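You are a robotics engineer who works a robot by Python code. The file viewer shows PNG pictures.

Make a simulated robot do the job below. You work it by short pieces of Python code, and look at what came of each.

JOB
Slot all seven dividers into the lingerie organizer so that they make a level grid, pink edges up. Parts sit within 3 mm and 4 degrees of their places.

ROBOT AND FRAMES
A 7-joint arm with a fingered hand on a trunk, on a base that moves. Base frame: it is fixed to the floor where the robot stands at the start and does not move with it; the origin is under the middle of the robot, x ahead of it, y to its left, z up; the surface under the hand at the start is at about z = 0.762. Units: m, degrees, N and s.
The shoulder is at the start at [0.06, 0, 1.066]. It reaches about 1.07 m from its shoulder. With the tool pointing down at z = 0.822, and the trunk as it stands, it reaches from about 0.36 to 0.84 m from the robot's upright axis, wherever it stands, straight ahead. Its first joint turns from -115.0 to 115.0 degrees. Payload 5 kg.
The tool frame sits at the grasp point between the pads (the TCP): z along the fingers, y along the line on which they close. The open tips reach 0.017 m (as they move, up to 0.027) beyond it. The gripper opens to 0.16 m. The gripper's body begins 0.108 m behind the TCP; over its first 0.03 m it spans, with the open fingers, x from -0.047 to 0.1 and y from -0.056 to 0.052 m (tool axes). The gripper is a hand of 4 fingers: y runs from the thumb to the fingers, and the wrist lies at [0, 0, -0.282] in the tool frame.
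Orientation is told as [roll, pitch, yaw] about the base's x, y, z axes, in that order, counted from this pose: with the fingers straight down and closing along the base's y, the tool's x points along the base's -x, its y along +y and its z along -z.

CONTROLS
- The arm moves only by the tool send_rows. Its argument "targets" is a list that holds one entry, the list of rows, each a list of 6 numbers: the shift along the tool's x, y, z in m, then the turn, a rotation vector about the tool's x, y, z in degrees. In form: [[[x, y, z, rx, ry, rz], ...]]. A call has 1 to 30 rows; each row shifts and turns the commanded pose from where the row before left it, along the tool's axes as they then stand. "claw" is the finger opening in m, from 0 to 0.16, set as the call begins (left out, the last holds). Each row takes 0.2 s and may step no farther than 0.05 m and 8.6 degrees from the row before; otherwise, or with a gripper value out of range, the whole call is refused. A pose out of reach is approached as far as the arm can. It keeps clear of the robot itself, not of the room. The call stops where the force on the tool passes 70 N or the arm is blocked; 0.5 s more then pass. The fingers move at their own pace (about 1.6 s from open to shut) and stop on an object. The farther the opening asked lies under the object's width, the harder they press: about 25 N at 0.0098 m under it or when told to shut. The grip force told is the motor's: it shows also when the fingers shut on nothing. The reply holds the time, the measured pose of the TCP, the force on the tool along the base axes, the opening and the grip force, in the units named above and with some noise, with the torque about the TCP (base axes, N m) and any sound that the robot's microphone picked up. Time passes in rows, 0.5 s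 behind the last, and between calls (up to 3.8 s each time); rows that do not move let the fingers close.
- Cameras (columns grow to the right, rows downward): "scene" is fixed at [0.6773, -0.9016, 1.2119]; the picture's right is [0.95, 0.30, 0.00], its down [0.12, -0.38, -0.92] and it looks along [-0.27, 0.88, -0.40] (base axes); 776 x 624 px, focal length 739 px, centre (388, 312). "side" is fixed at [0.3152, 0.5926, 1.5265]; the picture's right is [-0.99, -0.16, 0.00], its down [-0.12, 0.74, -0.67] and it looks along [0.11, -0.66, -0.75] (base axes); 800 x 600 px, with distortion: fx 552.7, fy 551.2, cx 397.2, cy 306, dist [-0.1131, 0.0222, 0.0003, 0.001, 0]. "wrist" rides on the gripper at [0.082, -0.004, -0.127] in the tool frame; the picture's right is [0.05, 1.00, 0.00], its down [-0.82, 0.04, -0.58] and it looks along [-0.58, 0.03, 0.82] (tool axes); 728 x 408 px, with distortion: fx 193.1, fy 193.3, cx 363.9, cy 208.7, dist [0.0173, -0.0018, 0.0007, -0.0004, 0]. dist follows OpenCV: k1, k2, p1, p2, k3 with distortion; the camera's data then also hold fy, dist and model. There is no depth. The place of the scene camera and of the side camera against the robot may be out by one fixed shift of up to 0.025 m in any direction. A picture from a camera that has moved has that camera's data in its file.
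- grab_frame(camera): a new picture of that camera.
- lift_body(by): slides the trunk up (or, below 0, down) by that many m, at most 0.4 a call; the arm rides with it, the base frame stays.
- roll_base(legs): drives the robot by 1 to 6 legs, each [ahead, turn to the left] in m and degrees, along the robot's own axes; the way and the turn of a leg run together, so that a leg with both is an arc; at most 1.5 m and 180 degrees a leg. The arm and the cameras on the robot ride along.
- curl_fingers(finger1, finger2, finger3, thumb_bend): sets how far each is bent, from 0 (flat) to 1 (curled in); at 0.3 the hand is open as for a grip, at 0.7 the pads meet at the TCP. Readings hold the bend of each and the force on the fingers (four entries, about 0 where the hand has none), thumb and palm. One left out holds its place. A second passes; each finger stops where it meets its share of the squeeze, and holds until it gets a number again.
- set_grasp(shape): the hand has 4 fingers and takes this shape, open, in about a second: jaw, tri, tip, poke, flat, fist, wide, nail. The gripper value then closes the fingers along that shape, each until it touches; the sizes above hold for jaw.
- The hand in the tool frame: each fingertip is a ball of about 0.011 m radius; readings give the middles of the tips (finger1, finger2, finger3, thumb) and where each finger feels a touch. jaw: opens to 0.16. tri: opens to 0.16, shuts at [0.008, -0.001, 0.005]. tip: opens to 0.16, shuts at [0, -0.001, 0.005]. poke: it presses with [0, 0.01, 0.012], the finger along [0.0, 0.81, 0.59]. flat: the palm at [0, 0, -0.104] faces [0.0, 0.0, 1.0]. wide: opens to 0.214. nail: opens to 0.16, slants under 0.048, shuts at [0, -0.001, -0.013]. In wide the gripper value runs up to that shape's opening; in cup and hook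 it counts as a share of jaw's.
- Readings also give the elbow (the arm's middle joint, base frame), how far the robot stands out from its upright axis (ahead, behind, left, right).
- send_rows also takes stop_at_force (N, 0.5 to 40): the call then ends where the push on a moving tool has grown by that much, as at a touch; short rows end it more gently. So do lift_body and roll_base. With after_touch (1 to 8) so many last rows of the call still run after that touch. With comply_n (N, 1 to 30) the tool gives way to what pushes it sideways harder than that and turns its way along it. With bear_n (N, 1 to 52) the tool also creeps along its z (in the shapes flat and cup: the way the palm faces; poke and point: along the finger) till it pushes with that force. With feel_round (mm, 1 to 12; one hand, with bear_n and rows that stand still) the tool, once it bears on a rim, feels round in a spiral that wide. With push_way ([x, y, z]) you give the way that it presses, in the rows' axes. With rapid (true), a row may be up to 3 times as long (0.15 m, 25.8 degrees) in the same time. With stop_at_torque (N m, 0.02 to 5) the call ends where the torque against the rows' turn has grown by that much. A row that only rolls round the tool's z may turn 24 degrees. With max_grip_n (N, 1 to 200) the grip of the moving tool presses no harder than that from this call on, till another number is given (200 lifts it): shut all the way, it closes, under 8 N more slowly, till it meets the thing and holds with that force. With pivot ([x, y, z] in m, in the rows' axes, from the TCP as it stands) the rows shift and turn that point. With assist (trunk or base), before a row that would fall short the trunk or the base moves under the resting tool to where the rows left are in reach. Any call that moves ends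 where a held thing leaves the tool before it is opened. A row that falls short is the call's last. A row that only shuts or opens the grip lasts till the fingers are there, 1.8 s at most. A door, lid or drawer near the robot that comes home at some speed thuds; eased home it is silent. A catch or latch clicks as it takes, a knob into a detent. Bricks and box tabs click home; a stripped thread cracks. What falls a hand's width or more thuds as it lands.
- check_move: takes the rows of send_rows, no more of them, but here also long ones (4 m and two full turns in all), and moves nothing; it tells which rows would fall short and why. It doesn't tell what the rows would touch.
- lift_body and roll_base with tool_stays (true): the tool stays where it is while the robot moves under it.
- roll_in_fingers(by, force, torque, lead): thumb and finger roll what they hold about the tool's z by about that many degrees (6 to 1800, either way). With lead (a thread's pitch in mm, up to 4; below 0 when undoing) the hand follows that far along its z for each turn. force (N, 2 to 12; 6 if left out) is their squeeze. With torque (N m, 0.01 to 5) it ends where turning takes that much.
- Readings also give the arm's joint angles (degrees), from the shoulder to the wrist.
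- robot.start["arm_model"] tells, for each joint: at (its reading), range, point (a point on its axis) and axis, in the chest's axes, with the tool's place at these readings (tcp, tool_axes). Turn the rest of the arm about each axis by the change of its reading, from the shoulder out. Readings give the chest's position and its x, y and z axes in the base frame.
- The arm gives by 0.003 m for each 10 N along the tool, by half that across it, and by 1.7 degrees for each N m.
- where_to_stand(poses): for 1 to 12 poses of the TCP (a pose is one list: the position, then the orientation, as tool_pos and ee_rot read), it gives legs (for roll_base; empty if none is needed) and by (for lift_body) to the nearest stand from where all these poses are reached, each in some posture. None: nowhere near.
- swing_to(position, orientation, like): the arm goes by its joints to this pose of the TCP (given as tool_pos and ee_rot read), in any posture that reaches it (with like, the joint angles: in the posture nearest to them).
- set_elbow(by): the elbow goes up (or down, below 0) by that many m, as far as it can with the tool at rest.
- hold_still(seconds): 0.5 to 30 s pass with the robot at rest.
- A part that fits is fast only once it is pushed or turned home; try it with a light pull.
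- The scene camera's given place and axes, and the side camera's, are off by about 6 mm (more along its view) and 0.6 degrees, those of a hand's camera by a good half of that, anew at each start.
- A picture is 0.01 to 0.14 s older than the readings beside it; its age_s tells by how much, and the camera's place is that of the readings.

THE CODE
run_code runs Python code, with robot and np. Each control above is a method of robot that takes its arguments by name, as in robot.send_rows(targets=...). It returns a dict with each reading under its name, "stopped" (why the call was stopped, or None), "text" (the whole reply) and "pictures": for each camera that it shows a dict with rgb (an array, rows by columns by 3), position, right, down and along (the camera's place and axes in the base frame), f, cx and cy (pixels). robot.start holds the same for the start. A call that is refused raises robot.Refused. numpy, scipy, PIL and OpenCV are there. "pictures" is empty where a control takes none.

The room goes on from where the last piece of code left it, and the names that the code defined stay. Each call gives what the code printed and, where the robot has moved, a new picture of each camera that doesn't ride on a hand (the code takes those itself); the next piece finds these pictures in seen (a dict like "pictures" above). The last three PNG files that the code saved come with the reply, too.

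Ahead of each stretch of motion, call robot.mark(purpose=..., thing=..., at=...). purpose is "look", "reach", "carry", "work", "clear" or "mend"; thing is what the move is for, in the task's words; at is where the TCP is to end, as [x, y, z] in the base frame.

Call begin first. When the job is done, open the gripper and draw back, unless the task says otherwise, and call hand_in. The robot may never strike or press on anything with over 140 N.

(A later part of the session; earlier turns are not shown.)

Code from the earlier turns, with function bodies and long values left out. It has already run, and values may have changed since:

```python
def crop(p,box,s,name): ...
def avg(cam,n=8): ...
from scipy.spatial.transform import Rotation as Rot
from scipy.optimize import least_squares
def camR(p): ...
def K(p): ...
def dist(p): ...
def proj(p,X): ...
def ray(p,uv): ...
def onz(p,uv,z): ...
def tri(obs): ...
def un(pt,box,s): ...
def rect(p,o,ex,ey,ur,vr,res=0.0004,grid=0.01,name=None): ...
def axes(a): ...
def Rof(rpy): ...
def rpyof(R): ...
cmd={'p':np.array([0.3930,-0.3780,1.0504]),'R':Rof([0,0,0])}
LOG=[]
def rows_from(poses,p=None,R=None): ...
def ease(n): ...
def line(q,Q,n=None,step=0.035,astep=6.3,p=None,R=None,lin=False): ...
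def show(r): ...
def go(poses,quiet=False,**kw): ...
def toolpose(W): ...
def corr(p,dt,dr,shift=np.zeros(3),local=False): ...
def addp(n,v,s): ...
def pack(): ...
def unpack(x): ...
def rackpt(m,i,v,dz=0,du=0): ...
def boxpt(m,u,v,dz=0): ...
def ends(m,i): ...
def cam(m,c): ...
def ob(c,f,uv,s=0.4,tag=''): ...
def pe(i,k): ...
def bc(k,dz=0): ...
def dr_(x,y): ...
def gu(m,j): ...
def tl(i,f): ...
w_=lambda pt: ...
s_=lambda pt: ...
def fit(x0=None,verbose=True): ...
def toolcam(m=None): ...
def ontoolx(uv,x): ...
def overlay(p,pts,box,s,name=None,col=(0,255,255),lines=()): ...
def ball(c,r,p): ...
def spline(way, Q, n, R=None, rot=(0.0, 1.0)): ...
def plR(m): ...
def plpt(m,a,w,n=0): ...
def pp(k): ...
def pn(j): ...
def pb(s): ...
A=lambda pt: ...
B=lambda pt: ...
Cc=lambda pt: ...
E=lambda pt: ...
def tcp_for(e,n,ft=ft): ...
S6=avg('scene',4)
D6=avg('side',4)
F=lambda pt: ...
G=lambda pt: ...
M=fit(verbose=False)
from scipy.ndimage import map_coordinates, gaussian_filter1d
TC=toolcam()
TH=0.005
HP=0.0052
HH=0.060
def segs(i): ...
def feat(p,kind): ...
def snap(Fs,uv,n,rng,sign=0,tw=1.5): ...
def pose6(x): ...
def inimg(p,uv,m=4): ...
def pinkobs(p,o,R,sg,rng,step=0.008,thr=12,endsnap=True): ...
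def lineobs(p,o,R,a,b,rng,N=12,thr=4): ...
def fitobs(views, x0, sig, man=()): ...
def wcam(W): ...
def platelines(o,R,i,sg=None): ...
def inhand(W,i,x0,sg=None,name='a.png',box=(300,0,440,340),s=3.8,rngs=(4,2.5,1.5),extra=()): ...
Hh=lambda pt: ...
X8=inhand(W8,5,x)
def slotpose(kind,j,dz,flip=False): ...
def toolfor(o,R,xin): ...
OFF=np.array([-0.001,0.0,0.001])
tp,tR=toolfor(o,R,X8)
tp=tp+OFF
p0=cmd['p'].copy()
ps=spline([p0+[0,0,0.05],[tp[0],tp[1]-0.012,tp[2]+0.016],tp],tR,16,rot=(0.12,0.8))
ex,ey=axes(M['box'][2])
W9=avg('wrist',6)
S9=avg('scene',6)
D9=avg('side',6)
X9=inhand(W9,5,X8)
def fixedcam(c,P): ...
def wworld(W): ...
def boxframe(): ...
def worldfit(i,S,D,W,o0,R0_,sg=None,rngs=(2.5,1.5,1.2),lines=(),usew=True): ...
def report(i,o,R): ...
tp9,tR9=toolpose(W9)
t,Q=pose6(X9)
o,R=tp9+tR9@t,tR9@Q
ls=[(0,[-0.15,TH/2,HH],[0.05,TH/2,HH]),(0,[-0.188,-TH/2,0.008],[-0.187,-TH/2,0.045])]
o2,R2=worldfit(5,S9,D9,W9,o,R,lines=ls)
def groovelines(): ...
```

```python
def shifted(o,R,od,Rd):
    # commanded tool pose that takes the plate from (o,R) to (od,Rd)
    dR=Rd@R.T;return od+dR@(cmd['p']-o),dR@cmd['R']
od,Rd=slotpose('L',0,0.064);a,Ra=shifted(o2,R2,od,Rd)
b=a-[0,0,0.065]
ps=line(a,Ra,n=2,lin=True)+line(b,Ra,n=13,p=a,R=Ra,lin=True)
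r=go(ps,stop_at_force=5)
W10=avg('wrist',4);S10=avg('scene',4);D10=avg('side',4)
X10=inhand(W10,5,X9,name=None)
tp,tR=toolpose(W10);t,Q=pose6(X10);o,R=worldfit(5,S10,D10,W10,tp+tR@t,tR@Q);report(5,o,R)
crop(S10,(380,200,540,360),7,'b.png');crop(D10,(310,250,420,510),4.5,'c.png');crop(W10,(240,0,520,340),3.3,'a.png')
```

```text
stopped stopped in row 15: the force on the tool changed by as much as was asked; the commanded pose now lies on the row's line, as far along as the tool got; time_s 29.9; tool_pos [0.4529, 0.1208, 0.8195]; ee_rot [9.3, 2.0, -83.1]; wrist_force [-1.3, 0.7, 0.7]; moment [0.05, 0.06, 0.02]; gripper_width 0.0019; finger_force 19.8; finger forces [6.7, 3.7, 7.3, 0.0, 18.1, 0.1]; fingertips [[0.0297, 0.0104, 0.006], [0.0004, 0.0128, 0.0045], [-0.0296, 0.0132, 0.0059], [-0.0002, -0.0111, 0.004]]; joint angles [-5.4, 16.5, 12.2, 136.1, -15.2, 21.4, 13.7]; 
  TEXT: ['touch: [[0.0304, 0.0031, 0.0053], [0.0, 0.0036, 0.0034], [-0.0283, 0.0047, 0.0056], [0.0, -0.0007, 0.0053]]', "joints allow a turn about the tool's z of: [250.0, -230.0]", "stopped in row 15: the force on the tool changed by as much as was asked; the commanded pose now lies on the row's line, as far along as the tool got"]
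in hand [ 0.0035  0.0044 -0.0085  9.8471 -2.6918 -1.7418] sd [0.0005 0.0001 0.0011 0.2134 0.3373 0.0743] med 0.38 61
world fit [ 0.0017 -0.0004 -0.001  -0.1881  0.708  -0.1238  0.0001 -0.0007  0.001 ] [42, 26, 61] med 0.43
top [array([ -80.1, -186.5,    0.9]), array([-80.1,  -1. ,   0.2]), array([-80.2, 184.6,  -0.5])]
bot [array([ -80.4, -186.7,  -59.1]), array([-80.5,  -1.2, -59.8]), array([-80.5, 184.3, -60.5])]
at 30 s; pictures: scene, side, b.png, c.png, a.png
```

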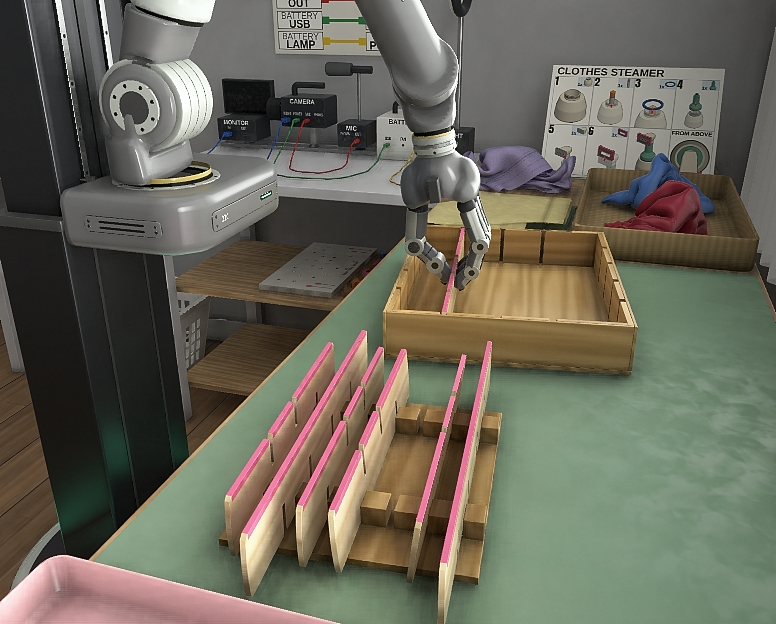

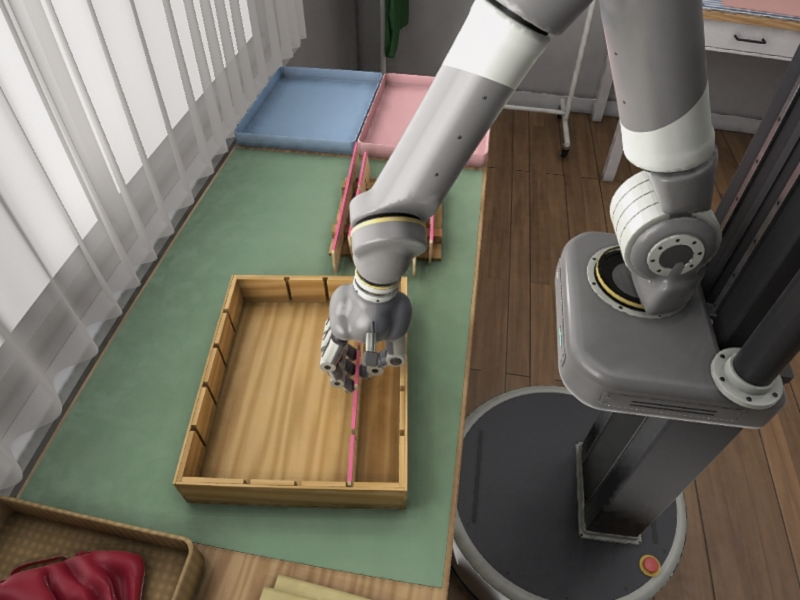

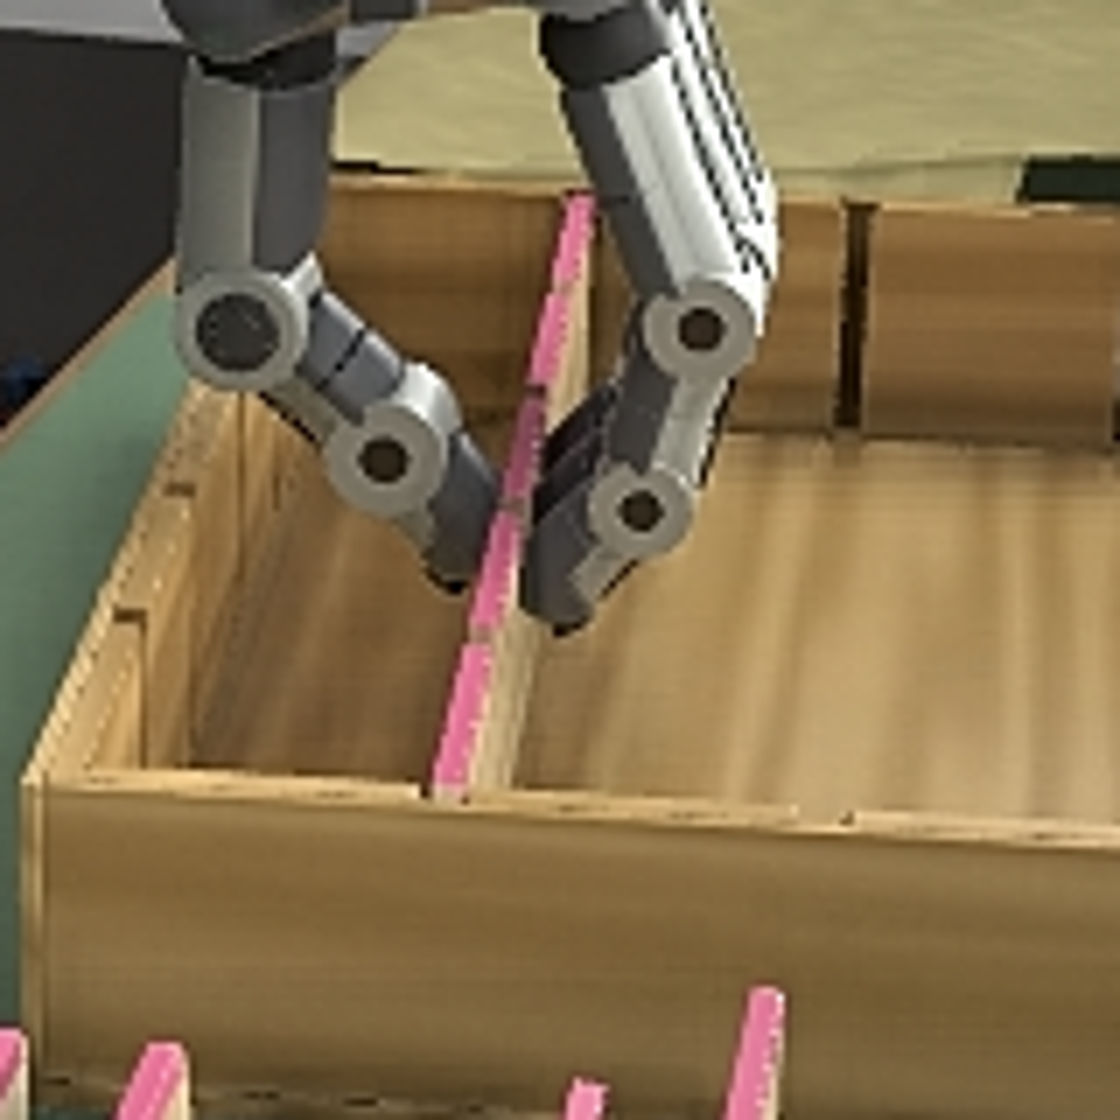

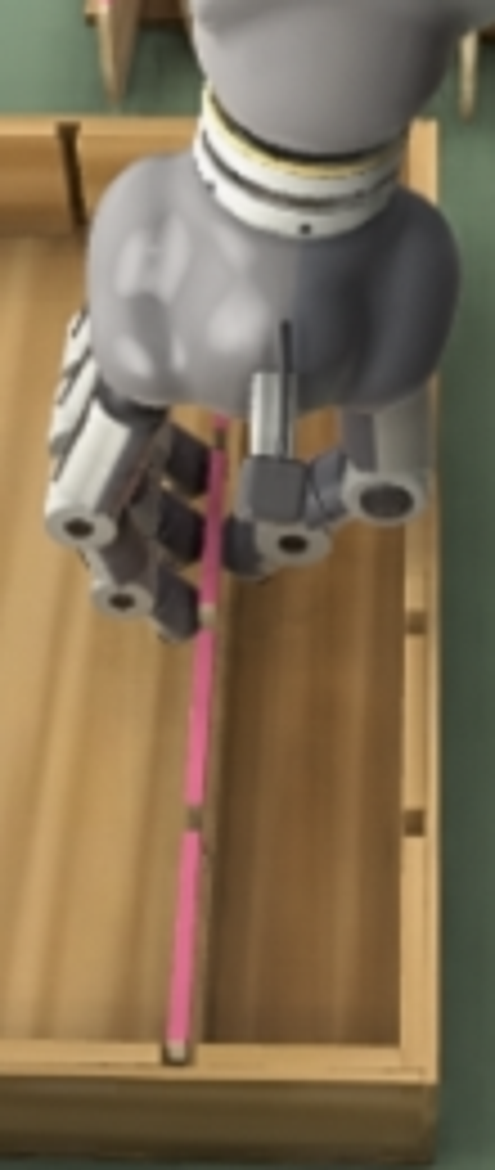

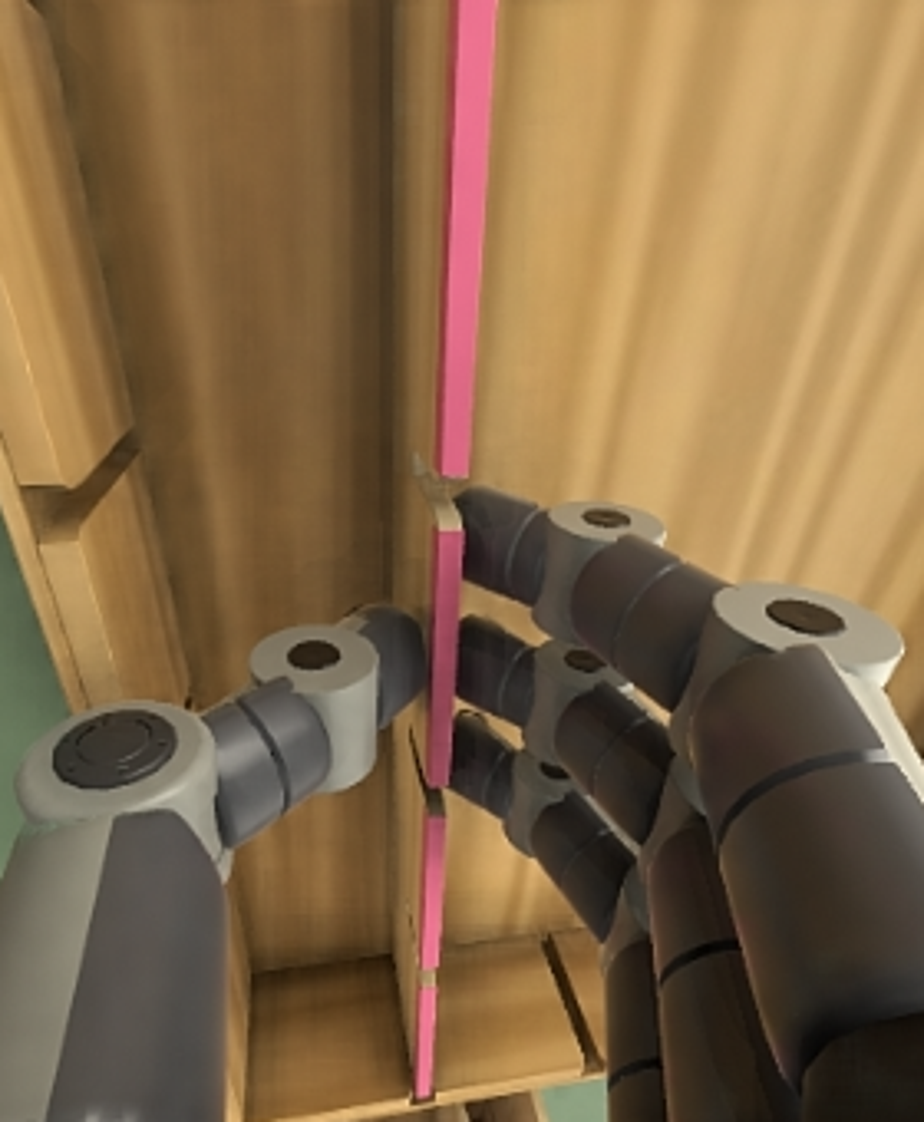

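```python
def rackpose(i,du=0,lean=0):
    ex,ey=axes(M['rack'][2]);dn=np.array([0,0,-1.]);R=np.c_[ey,ex,dn]@Rot.from_rotvec([np.radians(lean),0,0]).as_matrix()
    return rackpt(M,i,0,du=du),R
def rackstate(S,D,ids,guess={},W=None):
    out={}
    for i in ids:
        du=guess.get(i,0);o,R=rackpose(i,du,du*1000)
        o,R=worldfit(i,S,D,W,o,R,usew=W is not None,rngs=(4,2.5,1.5));o0,R_=rackpose(i)
        L=ends(M,i)[-1];print(i,[np.round(1000*R_.T@(o+R@[a,0,0]-o0),1) for a in(-L,0,L)]);out[i]=(o,R)
    return out
RS=rackstate(S6,D6,[1,2,3,4,6,7],{4:-0.004,6:0.005})
crop(S10,(290,330,510,624),4,'a.png')
```

```text
world fit [ -0.0001  -0.0009   0.0003 -18.6599  -0.0297   0.1484   0.       0.       0.    ] [48, 33] med 0.1
1 [array([-145.7,   -1.3,    0.2]), array([-0.1, -0.9,  0.3]), array([145.5,  -0.5,   0.3])]
world fit [-0.0005  0.0001 -0.0002  2.2105 -0.0495  0.1188  0.      0.      0.    ] [62, 47] med 0.42
2 [array([-186. ,   -0.3,   -0.4]), array([-0.5,  0.1, -0.2]), array([185. ,   0.5,  -0.1])]
world fit [-0.0005 -0.     -0.0002  1.7872 -0.1239  0.0735  0.      0.      0.    ] [45, 32] med 0.2
3 [array([-146.1,   -0.2,   -0.5]), array([-0.5, -0. , -0.2]), array([145. ,   0.2,   0.1])]
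world fit [-0.0001  0.      0.0001  0.8115 -0.0446  0.1122  0.      0.      0.    ] [46, 34] med 0.43
4 [array([-145.7,   -4.3,    0.1]), array([-0.1, -4. ,  0.1]), array([145.4,  -3.7,   0.2])]
world fit [-0.0014  0.0003 -0.0007  1.1598 -0.1369  0.1018  0.      0.      0.    ] [45, 34] med 0.18
6 [array([-147. ,    5.1,   -1. ]), array([-1.4,  5.4, -0.7]), array([144.2,   5.6,  -0.3])]
world fit [-0.0009 -0.0002 -0.0002 -0.3274 -0.0648  0.082   0.      0.      0.    ] [61, 44] med 0.13
7 [array([-186.4,   -0.4,   -0.4]), array([-0.9, -0.2, -0.2]), array([184.6,   0.1,   0. ])]
at 30 s; pictures: a.png
```

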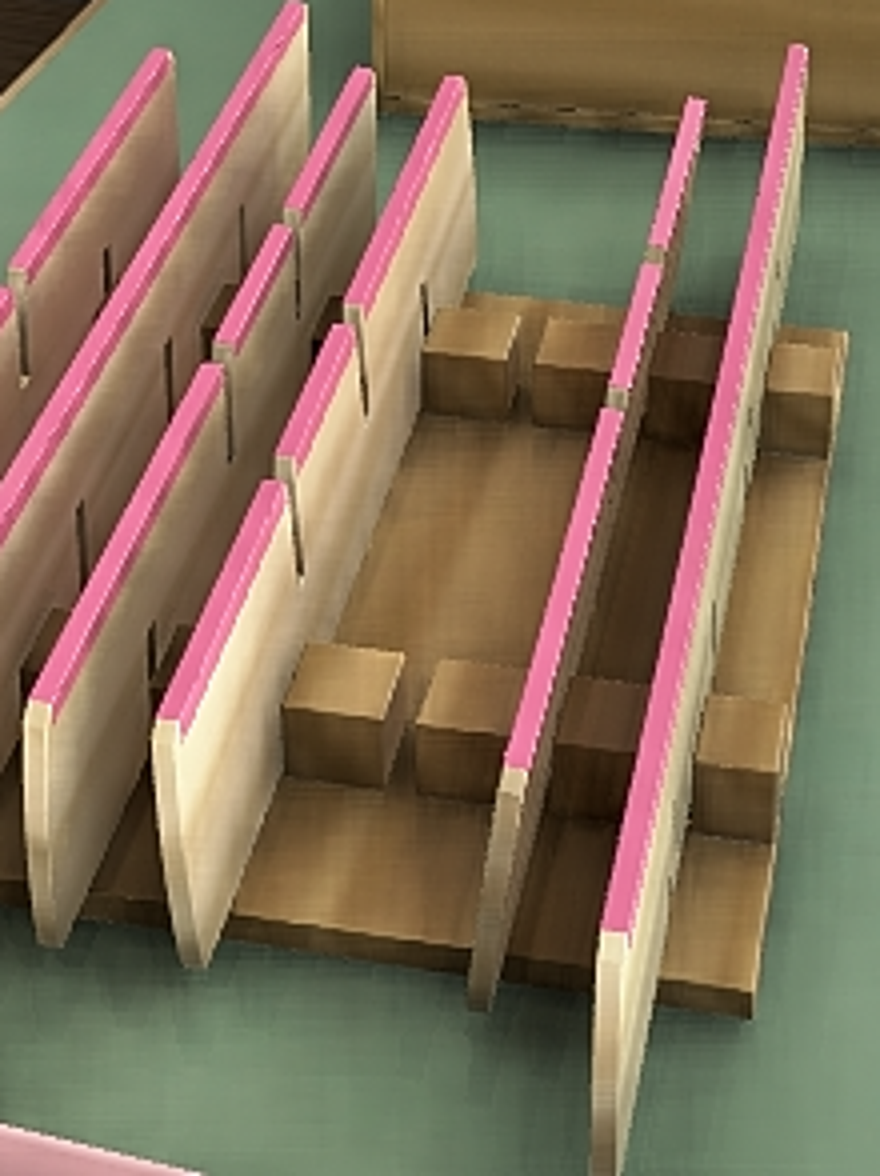

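```python
def go(poses,quiet=False,**kw):
    p0,R0_=cmd['p'].copy(),cmd['R'].copy()
    r=robot.send_rows(targets=[rows_from(poses)],**kw)
    if r['stopped'] is None: cmd['p'],cmd['R']=poses[-1][0].copy(),poses[-1][1].copy()
    else:
        W=robot.grab_frame(camera='wrist')['pictures']['wrist'];meas=(np.array(r['tool_pos'])+toolpose(W)[0])/2
        if "row's line" in r['stopped']:
            k=int(r['stopped'].split('row ')[1].split(':')[0]);P=[(p0,R0_)]+list(poses);best=None
            for j in range(max(1,k-3),min(k,len(poses))+1):
                a,b=P[j-1][0],P[j][0];t=np.clip((meas+OFF*[1,1,0]-a)@(b-a)/max(1e-12,(b-a)@(b-a)),0,1);q=a+t*(b-a);d=np.linalg.norm(q-meas)
                if best is None or d<best[0]: best=(d,q,P[j][1])
            cmd['p'],cmd['R']=best[1],best[2].copy()
        else: cmd['p'],cmd['R']=meas,Rof(r['ee_rot'])
    LOG.append(r)
    if not quiet: show(r)
    return r
print(a,b,toolpose(W10)[0],cmd['p'])
cmd['p']=np.array([a[0],a[1],0.8192]);cmd['R']=Ra.copy()
PIN=np.array([0,-0.0003,0.0045])
def graspose(i,u,depth,tilt,v=0.0):
    o,R=rackpose(i);Rt_=R@Rot.from_rotvec([-np.radians(tilt),0,0]).as_matrix()
    return o+R@[v,u,depth]-Rt_@PIN+OFF,Rt_
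OFF=np.array([-0.001,0.0,0.0005])
hp,hR=graspose(6,0.0045,-0.022,12,v=0.002)
exb,eyb=axes(M['box'][2]);p0=cmd['p'].copy()
p1=p0+exb*0.002
ps=[(p1,cmd['R'].copy())]
keep=dict(cmd);cmd['p']=p1
ps+=spline([p1+[0,0,0.075],[hp[0],hp[1]+0.03,0.89],hp],hR,20,rot=(0.2,0.9));cmd.update(keep)
print(robot.check_move(targets=[rows_from(ps)])['text'][:40])
robot.mark(purpose='clear',thing='long divider with the top notches',at=[float(v) for v in ps[4][0]])
r=go(ps[:5],claw=0.014)
robot.mark(purpose='reach',thing='first short divider',at=[float(hp[0]),float(hp[1]),0.823])
r=go(ps[5:],claw=0.009)
def look(n=4):
    return avg('scene',n),avg('side',n),avg('wrist',n)
def plate_in_tool(W,i,o,R,**kw):
    tp,tR=toolpose(W);x0=np.r_[tR.T@(o-tp),Rot.from_matrix(tR.T@R).as_rotvec(degrees=True)];print('expected',x0)
    return inhand(W,i,x0,**kw)
S11,D11,W11=look()
x=plate_in_tool(W11,6,*RS[6],box=(280,0,480,340))
```

```text
[0.452  0.1217 0.8826] [0.452  0.1217 0.8176] [0.4526 0.1196 0.8193] [0.4529 0.1208 0.8195]
every row is in reach
fingertips at the 
stopped None; time_s 31.4; tool_pos [0.4565, 0.1172, 0.8812]; ee_rot [9.4, 2.0, -83.1]; wrist_force [0.3, -0.1, -0.2]; moment [0.01, 0.0, -0.01]; gripper_width 0.0153; finger_force 0.0; finger forces [0.0, 0.0, 0.0, 0.0, 0.0, 0.0]; fingertips [[0.0297, 0.0172, 0.0068], [-0.0008, 0.0172, 0.006], [-0.0301, 0.0171, 0.0058], [-0.0003, -0.02, 0.0031]]; joint angles [-1.7, 8.2, 15.1, 133.9, -12.2, 33.2, 4.5]; 
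  TEXT: ["joints allow a turn about the tool's z of: [180.0, -210.0]"]
stopped None; time_s 35.0; tool_pos [0.5467, -0.3114, 0.8569]; ee_rot [11.7, 0.2, -84.2]; wrist_force [0.1, -0.4, 0.3]; moment [-0.01, 0.0, -0.02]; gripper_width 0.0081; finger_force 0.0; finger forces [0.0, 0.1, 0.1, 0.0, 0.1, 0.0]; fingertips [[0.0294, 0.0158, 0.0074], [-0.0005, 0.0153, 0.0067], [-0.0298, 0.0151, 0.0064], [-0.0008, -0.0173, 0.0039]]; joint angles [38.7, 29.9, 2.7, 105.0, 0.0, 43.0, -61.7]; 
  TEXT: ["joints allow a turn about the tool's z of: [330.0, -150.0]"]
expected [-0.0019 -0.0052  0.0258 17.9997 -0.2484  0.2274]
in hand [-0.0006 -0.0062  0.0243 17.6657  2.1804 -0.2231] sd [0.0008 0.0001 0.0039 0.6322 2.4275 0.387 ] med 0.21 49
at 35 s; pictures: scene, side, a.png
```

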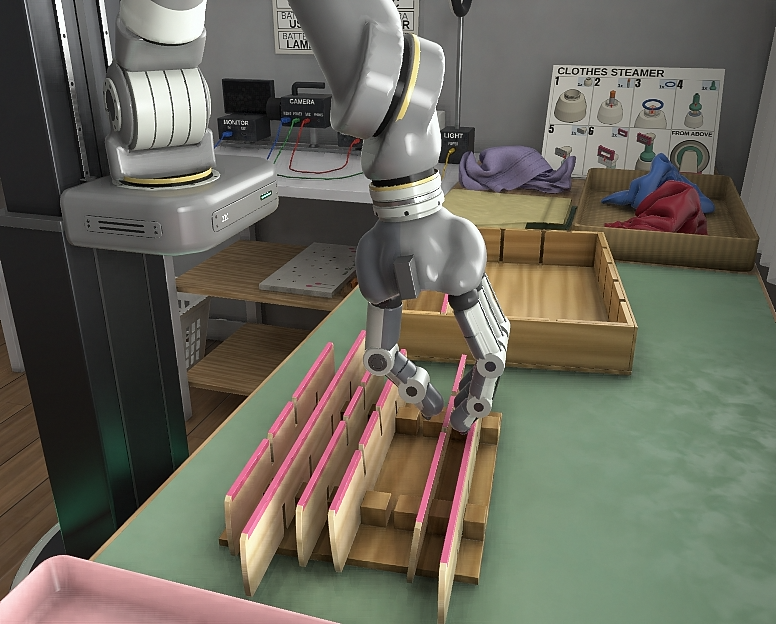

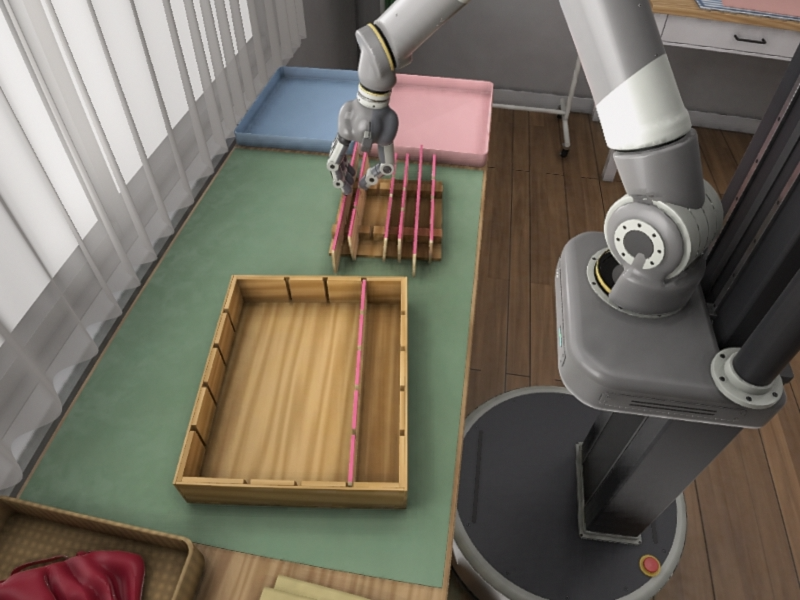

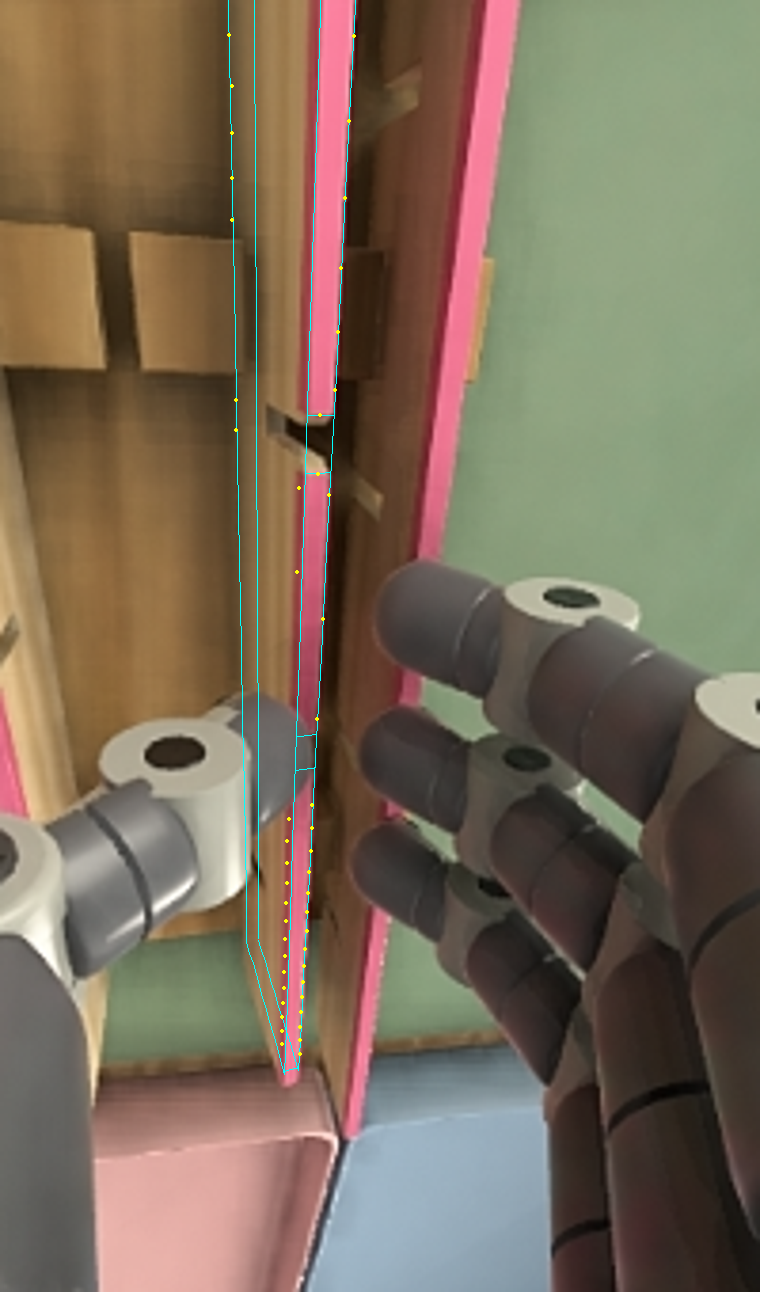

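```python
def locate(W,plates,rngs=(5,3,2),name=None,box=(240,0,520,340),s=3.4):
    """plates: list of (i,o,R,sg). returns the tool pose in the model's world"""
    tp,tR=toolpose(W);x=np.zeros(6);sig=np.array([.0015,.0015,.0015,.2,.2,.2])
    def cm(x):
        Q=tR@Rot.from_rotvec(np.radians(x[3:])).as_matrix();q=dict(TC);q['rgb']=W['rgb']
        q['position']=tp+x[:3]+Q@TC['position'];q['right'],q['down'],q['along']=camR(TC)@Q.T;return q,Q
    for rng in rngs:
        q,_=cm(x);X=[];U=[];N=[];S_=[]
        for i,o,R,sg in plates:
            for e in pinkobs(q,o,R,sg or segs(i),rng): X.append(o+R@e[0]);U.append(e[1]);N.append(e[2]);S_.append(0.3 if e[3]=='e' else 0.8)
        X,U,N,S_=map(np.array,(X,U,N,S_))
        f=lambda x:np.r_[x/sig,np.sum((proj(cm(x)[0],X)-U)*N,1)/S_]
        s_=least_squares(f,x,x_scale=sig,loss='cauchy',f_scale=1.5);x=s_.x
    q,Q=cm(x);print('locate',x,len(X),'ends',int((S_<0.5).sum()),'med',np.sqrt(np.median(s_.fun[6:]**2)).round(2),'cmd-tool',cmd['p']-tp-x[:3],Rot.from_matrix(Q.T@cmd['R']).as_rotvec(degrees=True))
    if name: overlay(q,[],box,s,name,lines=[l for i,o,R,sg in plates for l in platelines(o,R,i,sg)])
    return tp+x[:3],Q
ST={i:rackpose(i,du,du*1150) for i,du in {1:0,2:0,3:0,4:-0.004,6:0.0054,7:0}.items()}
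def plates(ids): return [(i,*ST[i],None) for i in ids]
tp,tR=locate(W11,plates([2,3,4,6,7]),name='a.png')
o,R=rackpose(6);print('pinch in rack',R.T@(tp+tR@PIN-o))
```

```text
locate [ 0.0009  0.0009 -0.0004 -0.0912  0.3999  0.0412] 169 ends 8 med 0.25 cmd-tool [-0.0033  0.0005  0.0004] [-0.0695 -0.5188  0.0867]
pinch in rack [ 0.0013  0.0067 -0.0221]
at 35 s; pictures: a.png
```

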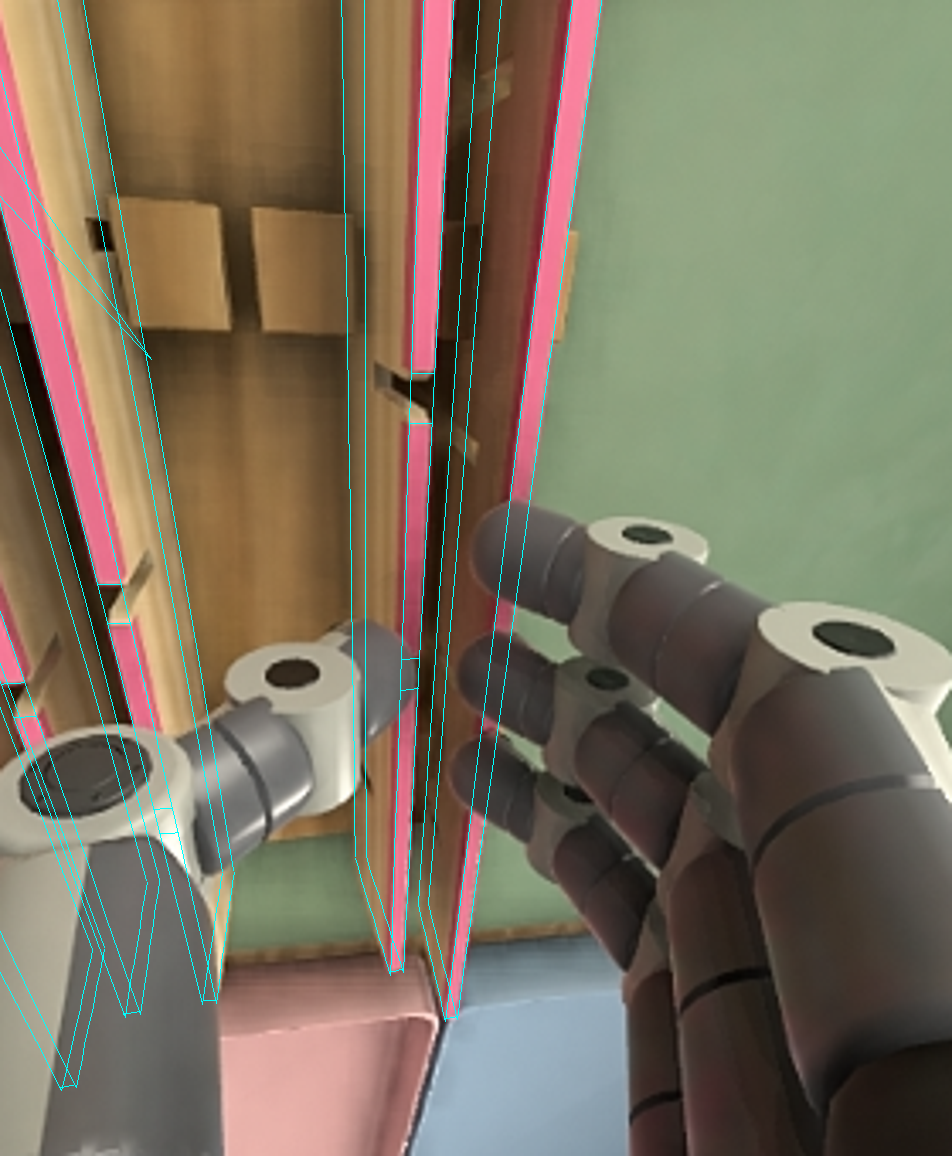

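```python
OFF=cmd['p']-tp;OFFR=OFF.copy()
way=[(0.0040,-0.017),(0.0030,-0.012),(0.0027,-0.007),(0.0020,-0.003),(0.0008,0.001),(-0.0008,0.005),(-0.002,0.0085),(-0.003,0.0115)]
ps=[graspose(6,u,d,12,v=0.002) for u,d in way]
r=go(ps,stop_at_force=5)
W12=avg('wrist',2);S12=avg('scene',2)
crop(W12,(270,100,490,300),5,'a.png');crop(S12,(355,340,515,470),8,'b.png')
```

```text
stopped None; time_s 36.9; tool_pos [0.5358, -0.3111, 0.8236]; ee_rot [11.7, 0.2, -84.5]; wrist_force [-0.1, -0.3, 1.3]; moment [0.07, -0.02, 0.01]; gripper_width 0.0081; finger_force 0.0; finger forces [0.0, 0.1, 0.0, 0.0, 0.1, 0.0]; fingertips [[0.0294, 0.0158, 0.0074], [-0.0005, 0.0153, 0.0067], [-0.0298, 0.0151, 0.0064], [-0.0008, -0.0173, 0.0039]]; joint angles [40.0, 32.3, 3.4, 107.2, 2.1, 37.7, -62.1]; 
  TEXT: ["joints allow a turn about the tool's z of: [300.0, -150.0]"]
at 37 s; pictures: scene, side, a.png, b.png
```

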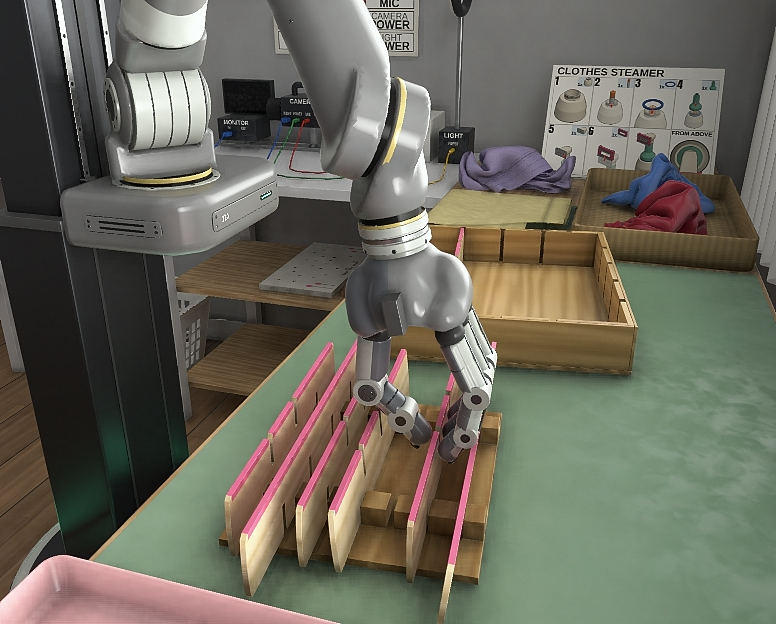

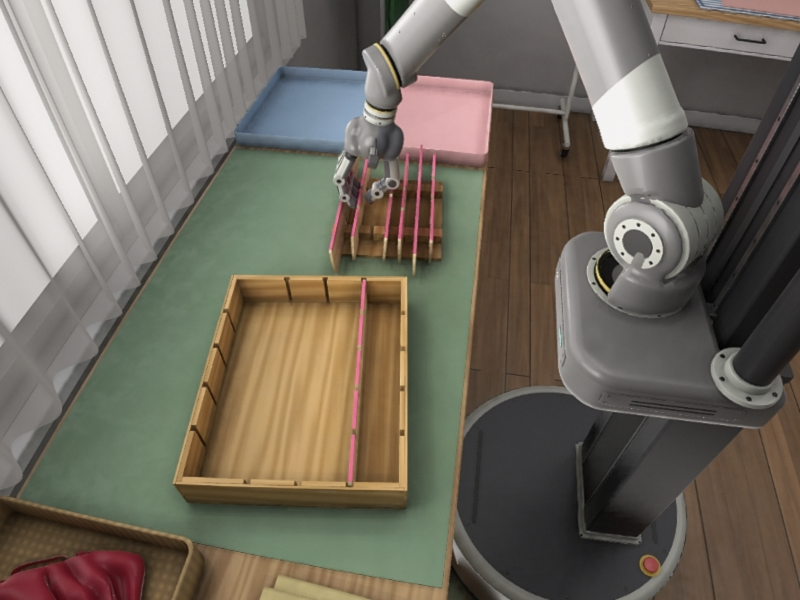

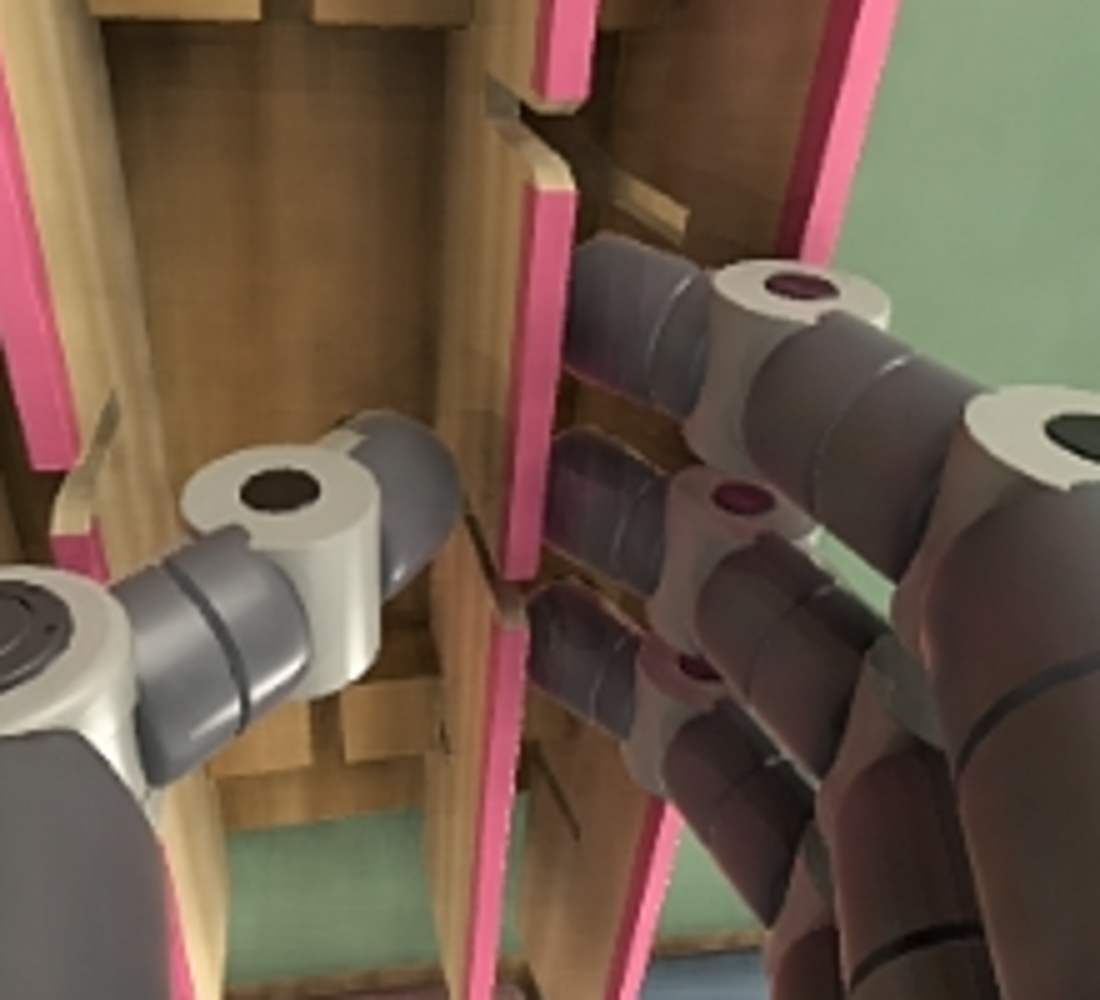

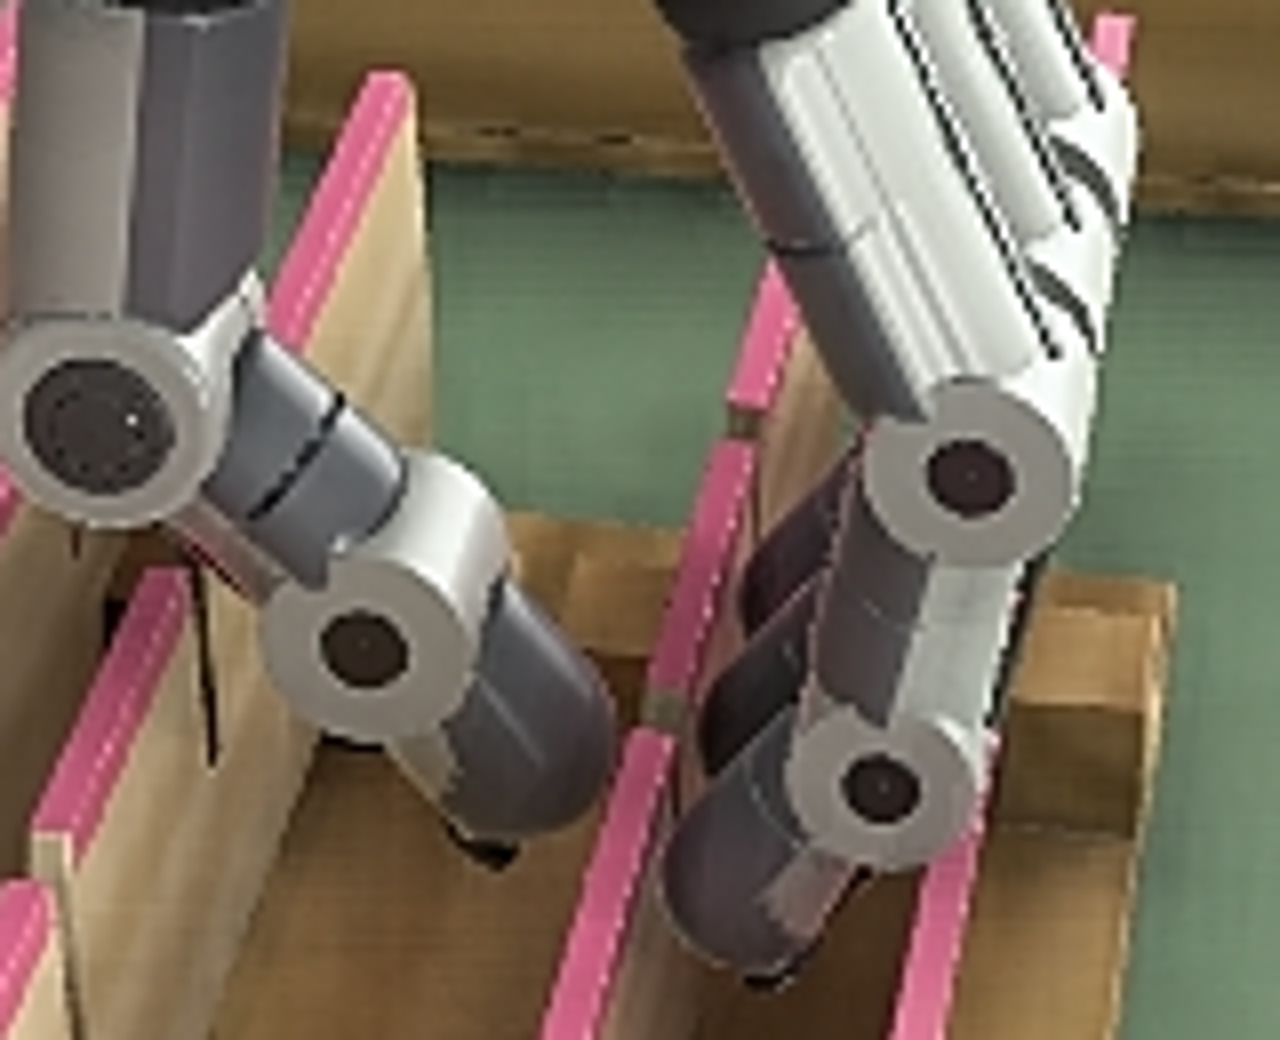

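```python
r=go([(cmd['p'],cmd['R'])]*2,claw=0.0,max_grip_n=20)
W13=avg('wrist',3)
tp,tR=toolpose(W13);x=plate_in_tool(W13,6,*rackpose(6,-0.0035,-4),rngs=(6,3,1.5),box=(280,0,480,340))
```

```text
stopped None; time_s 38.2; tool_pos [0.536, -0.3112, 0.8232]; ee_rot [11.7, 0.1, -84.5]; wrist_force [1.1, -0.2, -0.2]; moment [0.01, 0.0, 0.01]; gripper_width 0.0016; finger_force 19.8; finger forces [6.4, 6.4, 5.2, 0.1, 17.6, 0.0]; fingertips [[0.0301, 0.01, 0.0066], [-0.0005, 0.0103, 0.0059], [-0.03, 0.0104, 0.0061], [0.0001, -0.0128, 0.0034]]; joint angles [40.0, 32.3, 3.4, 107.2, 2.2, 37.6, -62.1]; 
  TEXT: ['mean force: [0.47, 0.32, 0.18]', 'touch: [[0.0304, 0.0014, 0.0053], [-0.0002, 0.0025, 0.0051], [-0.0305, 0.0021, 0.0046], [0.0, -0.0031, 0.0036]]', "joints allow a turn about the tool's z of: [300.0, -150.0]"]
expected [-0.0014  0.0029 -0.0066  7.9262 -0.0529 -0.023 ]
in hand [-0.0019  0.001  -0.0071  5.9985 -0.4561 -0.0169] sd [0.0006 0.0002 0.003  0.2705 2.1011 0.2377] med 0.23 50
at 38 s; pictures: scene, side, a.png
```

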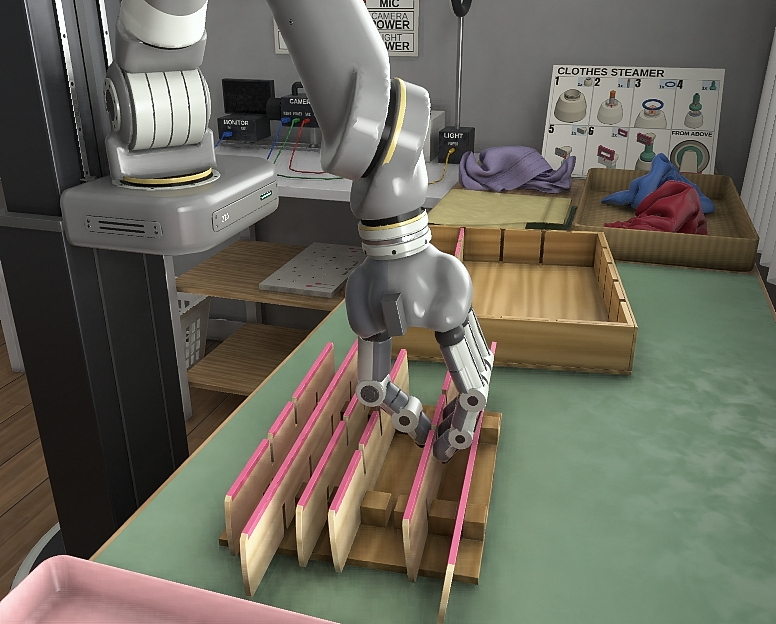

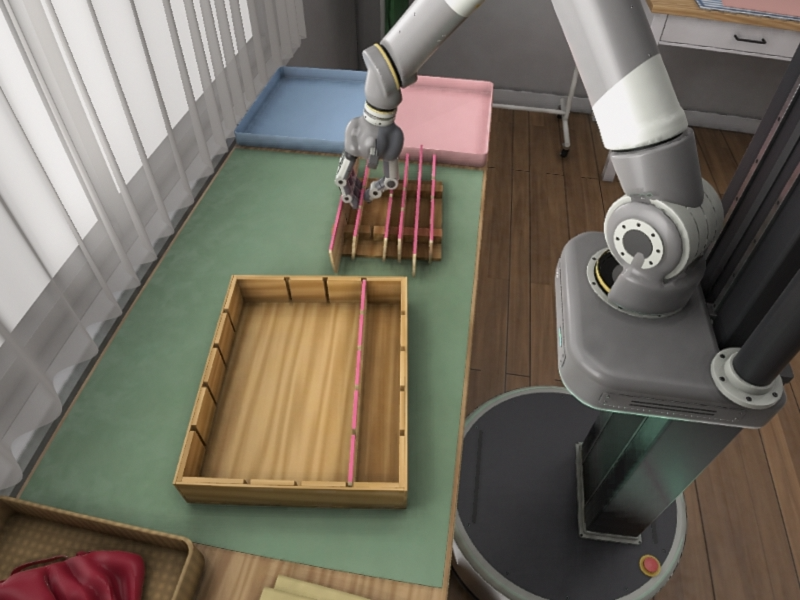

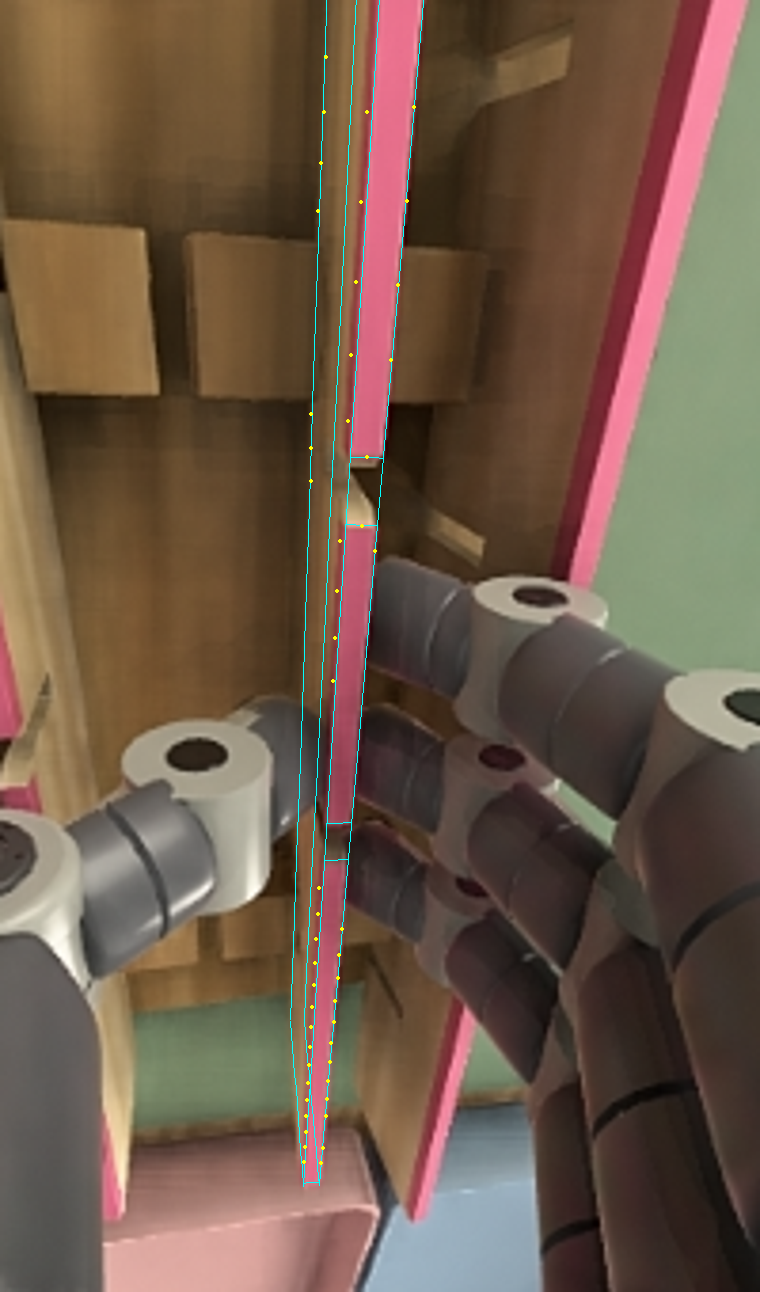

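```python
def pinkobs(p,o,R,sg,rng,step=0.008,thr=7,endsnap=True):
    Fp=feat(p,'pink');out=[];P=lambda L:proj(p,o+np.atleast_2d(L)@R.T)
    val=lambda q:map_coordinates(Fp[0],q[::-1,None],order=1,mode='nearest')[0]
    for a,b in sg:
        for x in np.linspace(a+0.004,b-0.004,max(2,int((b-a)/step))):
            d=(o+R@[x,0,0])-p['position']
            if d@p['along']<0.45*np.linalg.norm(d): continue
            u=P([[x,0,0],[x+0.001,0,0]]);t=u[1]-u[0];t/=np.linalg.norm(t);n=np.array([-t[1],t[0]])
            if not inimg(p,u[0]): continue
            cs=np.array([[x,s*TH/2,z] for s in(-1,1) for z in(0,HP)]);d=P(cs)@n
            for k,sg_ in((np.argmin(d),1),(np.argmax(d),-1)):
                q,g=snap(Fp,P(cs[k])[0],n,rng,sg_)
                if q is not None and g>thr and val(q+n*sg_*1.5)>8 and val(q-n*sg_*2)<0: out.append((cs[k],q,n,'p'))
        for x,sg_ in((a,1),(b,-1)):
            d=(o+R@[x,0,0])-p['position']
            if not endsnap or d@p['along']<0.45*np.linalg.norm(d): continue
            u=P([[x,0,0],[x+0.001,0,0],[x,0.001,0]]);t=u[2]-u[0];t/=np.linalg.norm(t);n=np.array([-t[1],t[0]]);n*=np.sign(n@(u[1]-u[0]))
            if not inimg(p,u[0]): continue
            q,g=snap(Fp,u[0],n,rng,sg_,tw=0.8)
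            if q is not None and g>5 and val(q+n*sg_*2)>8: out.append((np.array([x,0,0]),q,n,'e'))
    return out
X13=inhand(W13,6,x,name=None)
OFFB=np.array([-0.001,0.0005,0.0])
def carry(xin,kind,j,flip,n=28):
    o,R=slotpose(kind,j,0.072,flip);tp,tR=toolfor(o,R,xin);tp=tp+OFFB;p0=cmd['p'].copy()
    d=(tp-p0)*[1,1,0];d/=np.linalg.norm(d)
    ps=spline([[p0[0],p0[1],tp[2]+0.02],tp-d*0.04+[0,0,0.02],tp],tR,n,rot=(0.24,0.92))
    t,Q=pose6(xin);L=0.186 if kind=='L' else 0.148
    print('low end over rim (mm):',[int(1000*(min((p+R_@(t+Q@[a,0,HH]))[2] for a in(-L,L))-M['box'][3])) for p,R_ in ps])
    print('side way (mm):',[int(1000*np.linalg.norm((p-p0)[:2])) for p,_ in ps[:9]],'turn',[int(np.degrees(Rot.from_matrix(R_@cmd['R'].T).magnitude())) for _,R_ in ps[:9]])
    print(robot.check_move(targets=[rows_from(ps)])['text'].split('\n')[0],rpyof(tR));return ps
ps=carry(X13,'S',3,True)
```

```text
in hand [-0.0016  0.0009 -0.0081  5.8848 -0.4273 -0.0114] sd [0.0003 0.0001 0.0006 0.1951 0.2451 0.0521] med 0.28 62
low end over rim (mm): [-51, -41, -27, -11, 6, 25, 31, 31, 32, 31, 31, 30, 30, 29, 29, 29, 29, 29, 29, 29, 30, 30, 30, 29, 25, 19, 15, 11]
side way (mm): [0, 0, 0, 0, 0, 9, 32, 57, 85] turn [0, 0, 0, 0, 0, 0, 0, 3, 7]
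every row is in reach [   5.8849    0.4272 -171.3642]
at 38 s; pictures: scene, side
```

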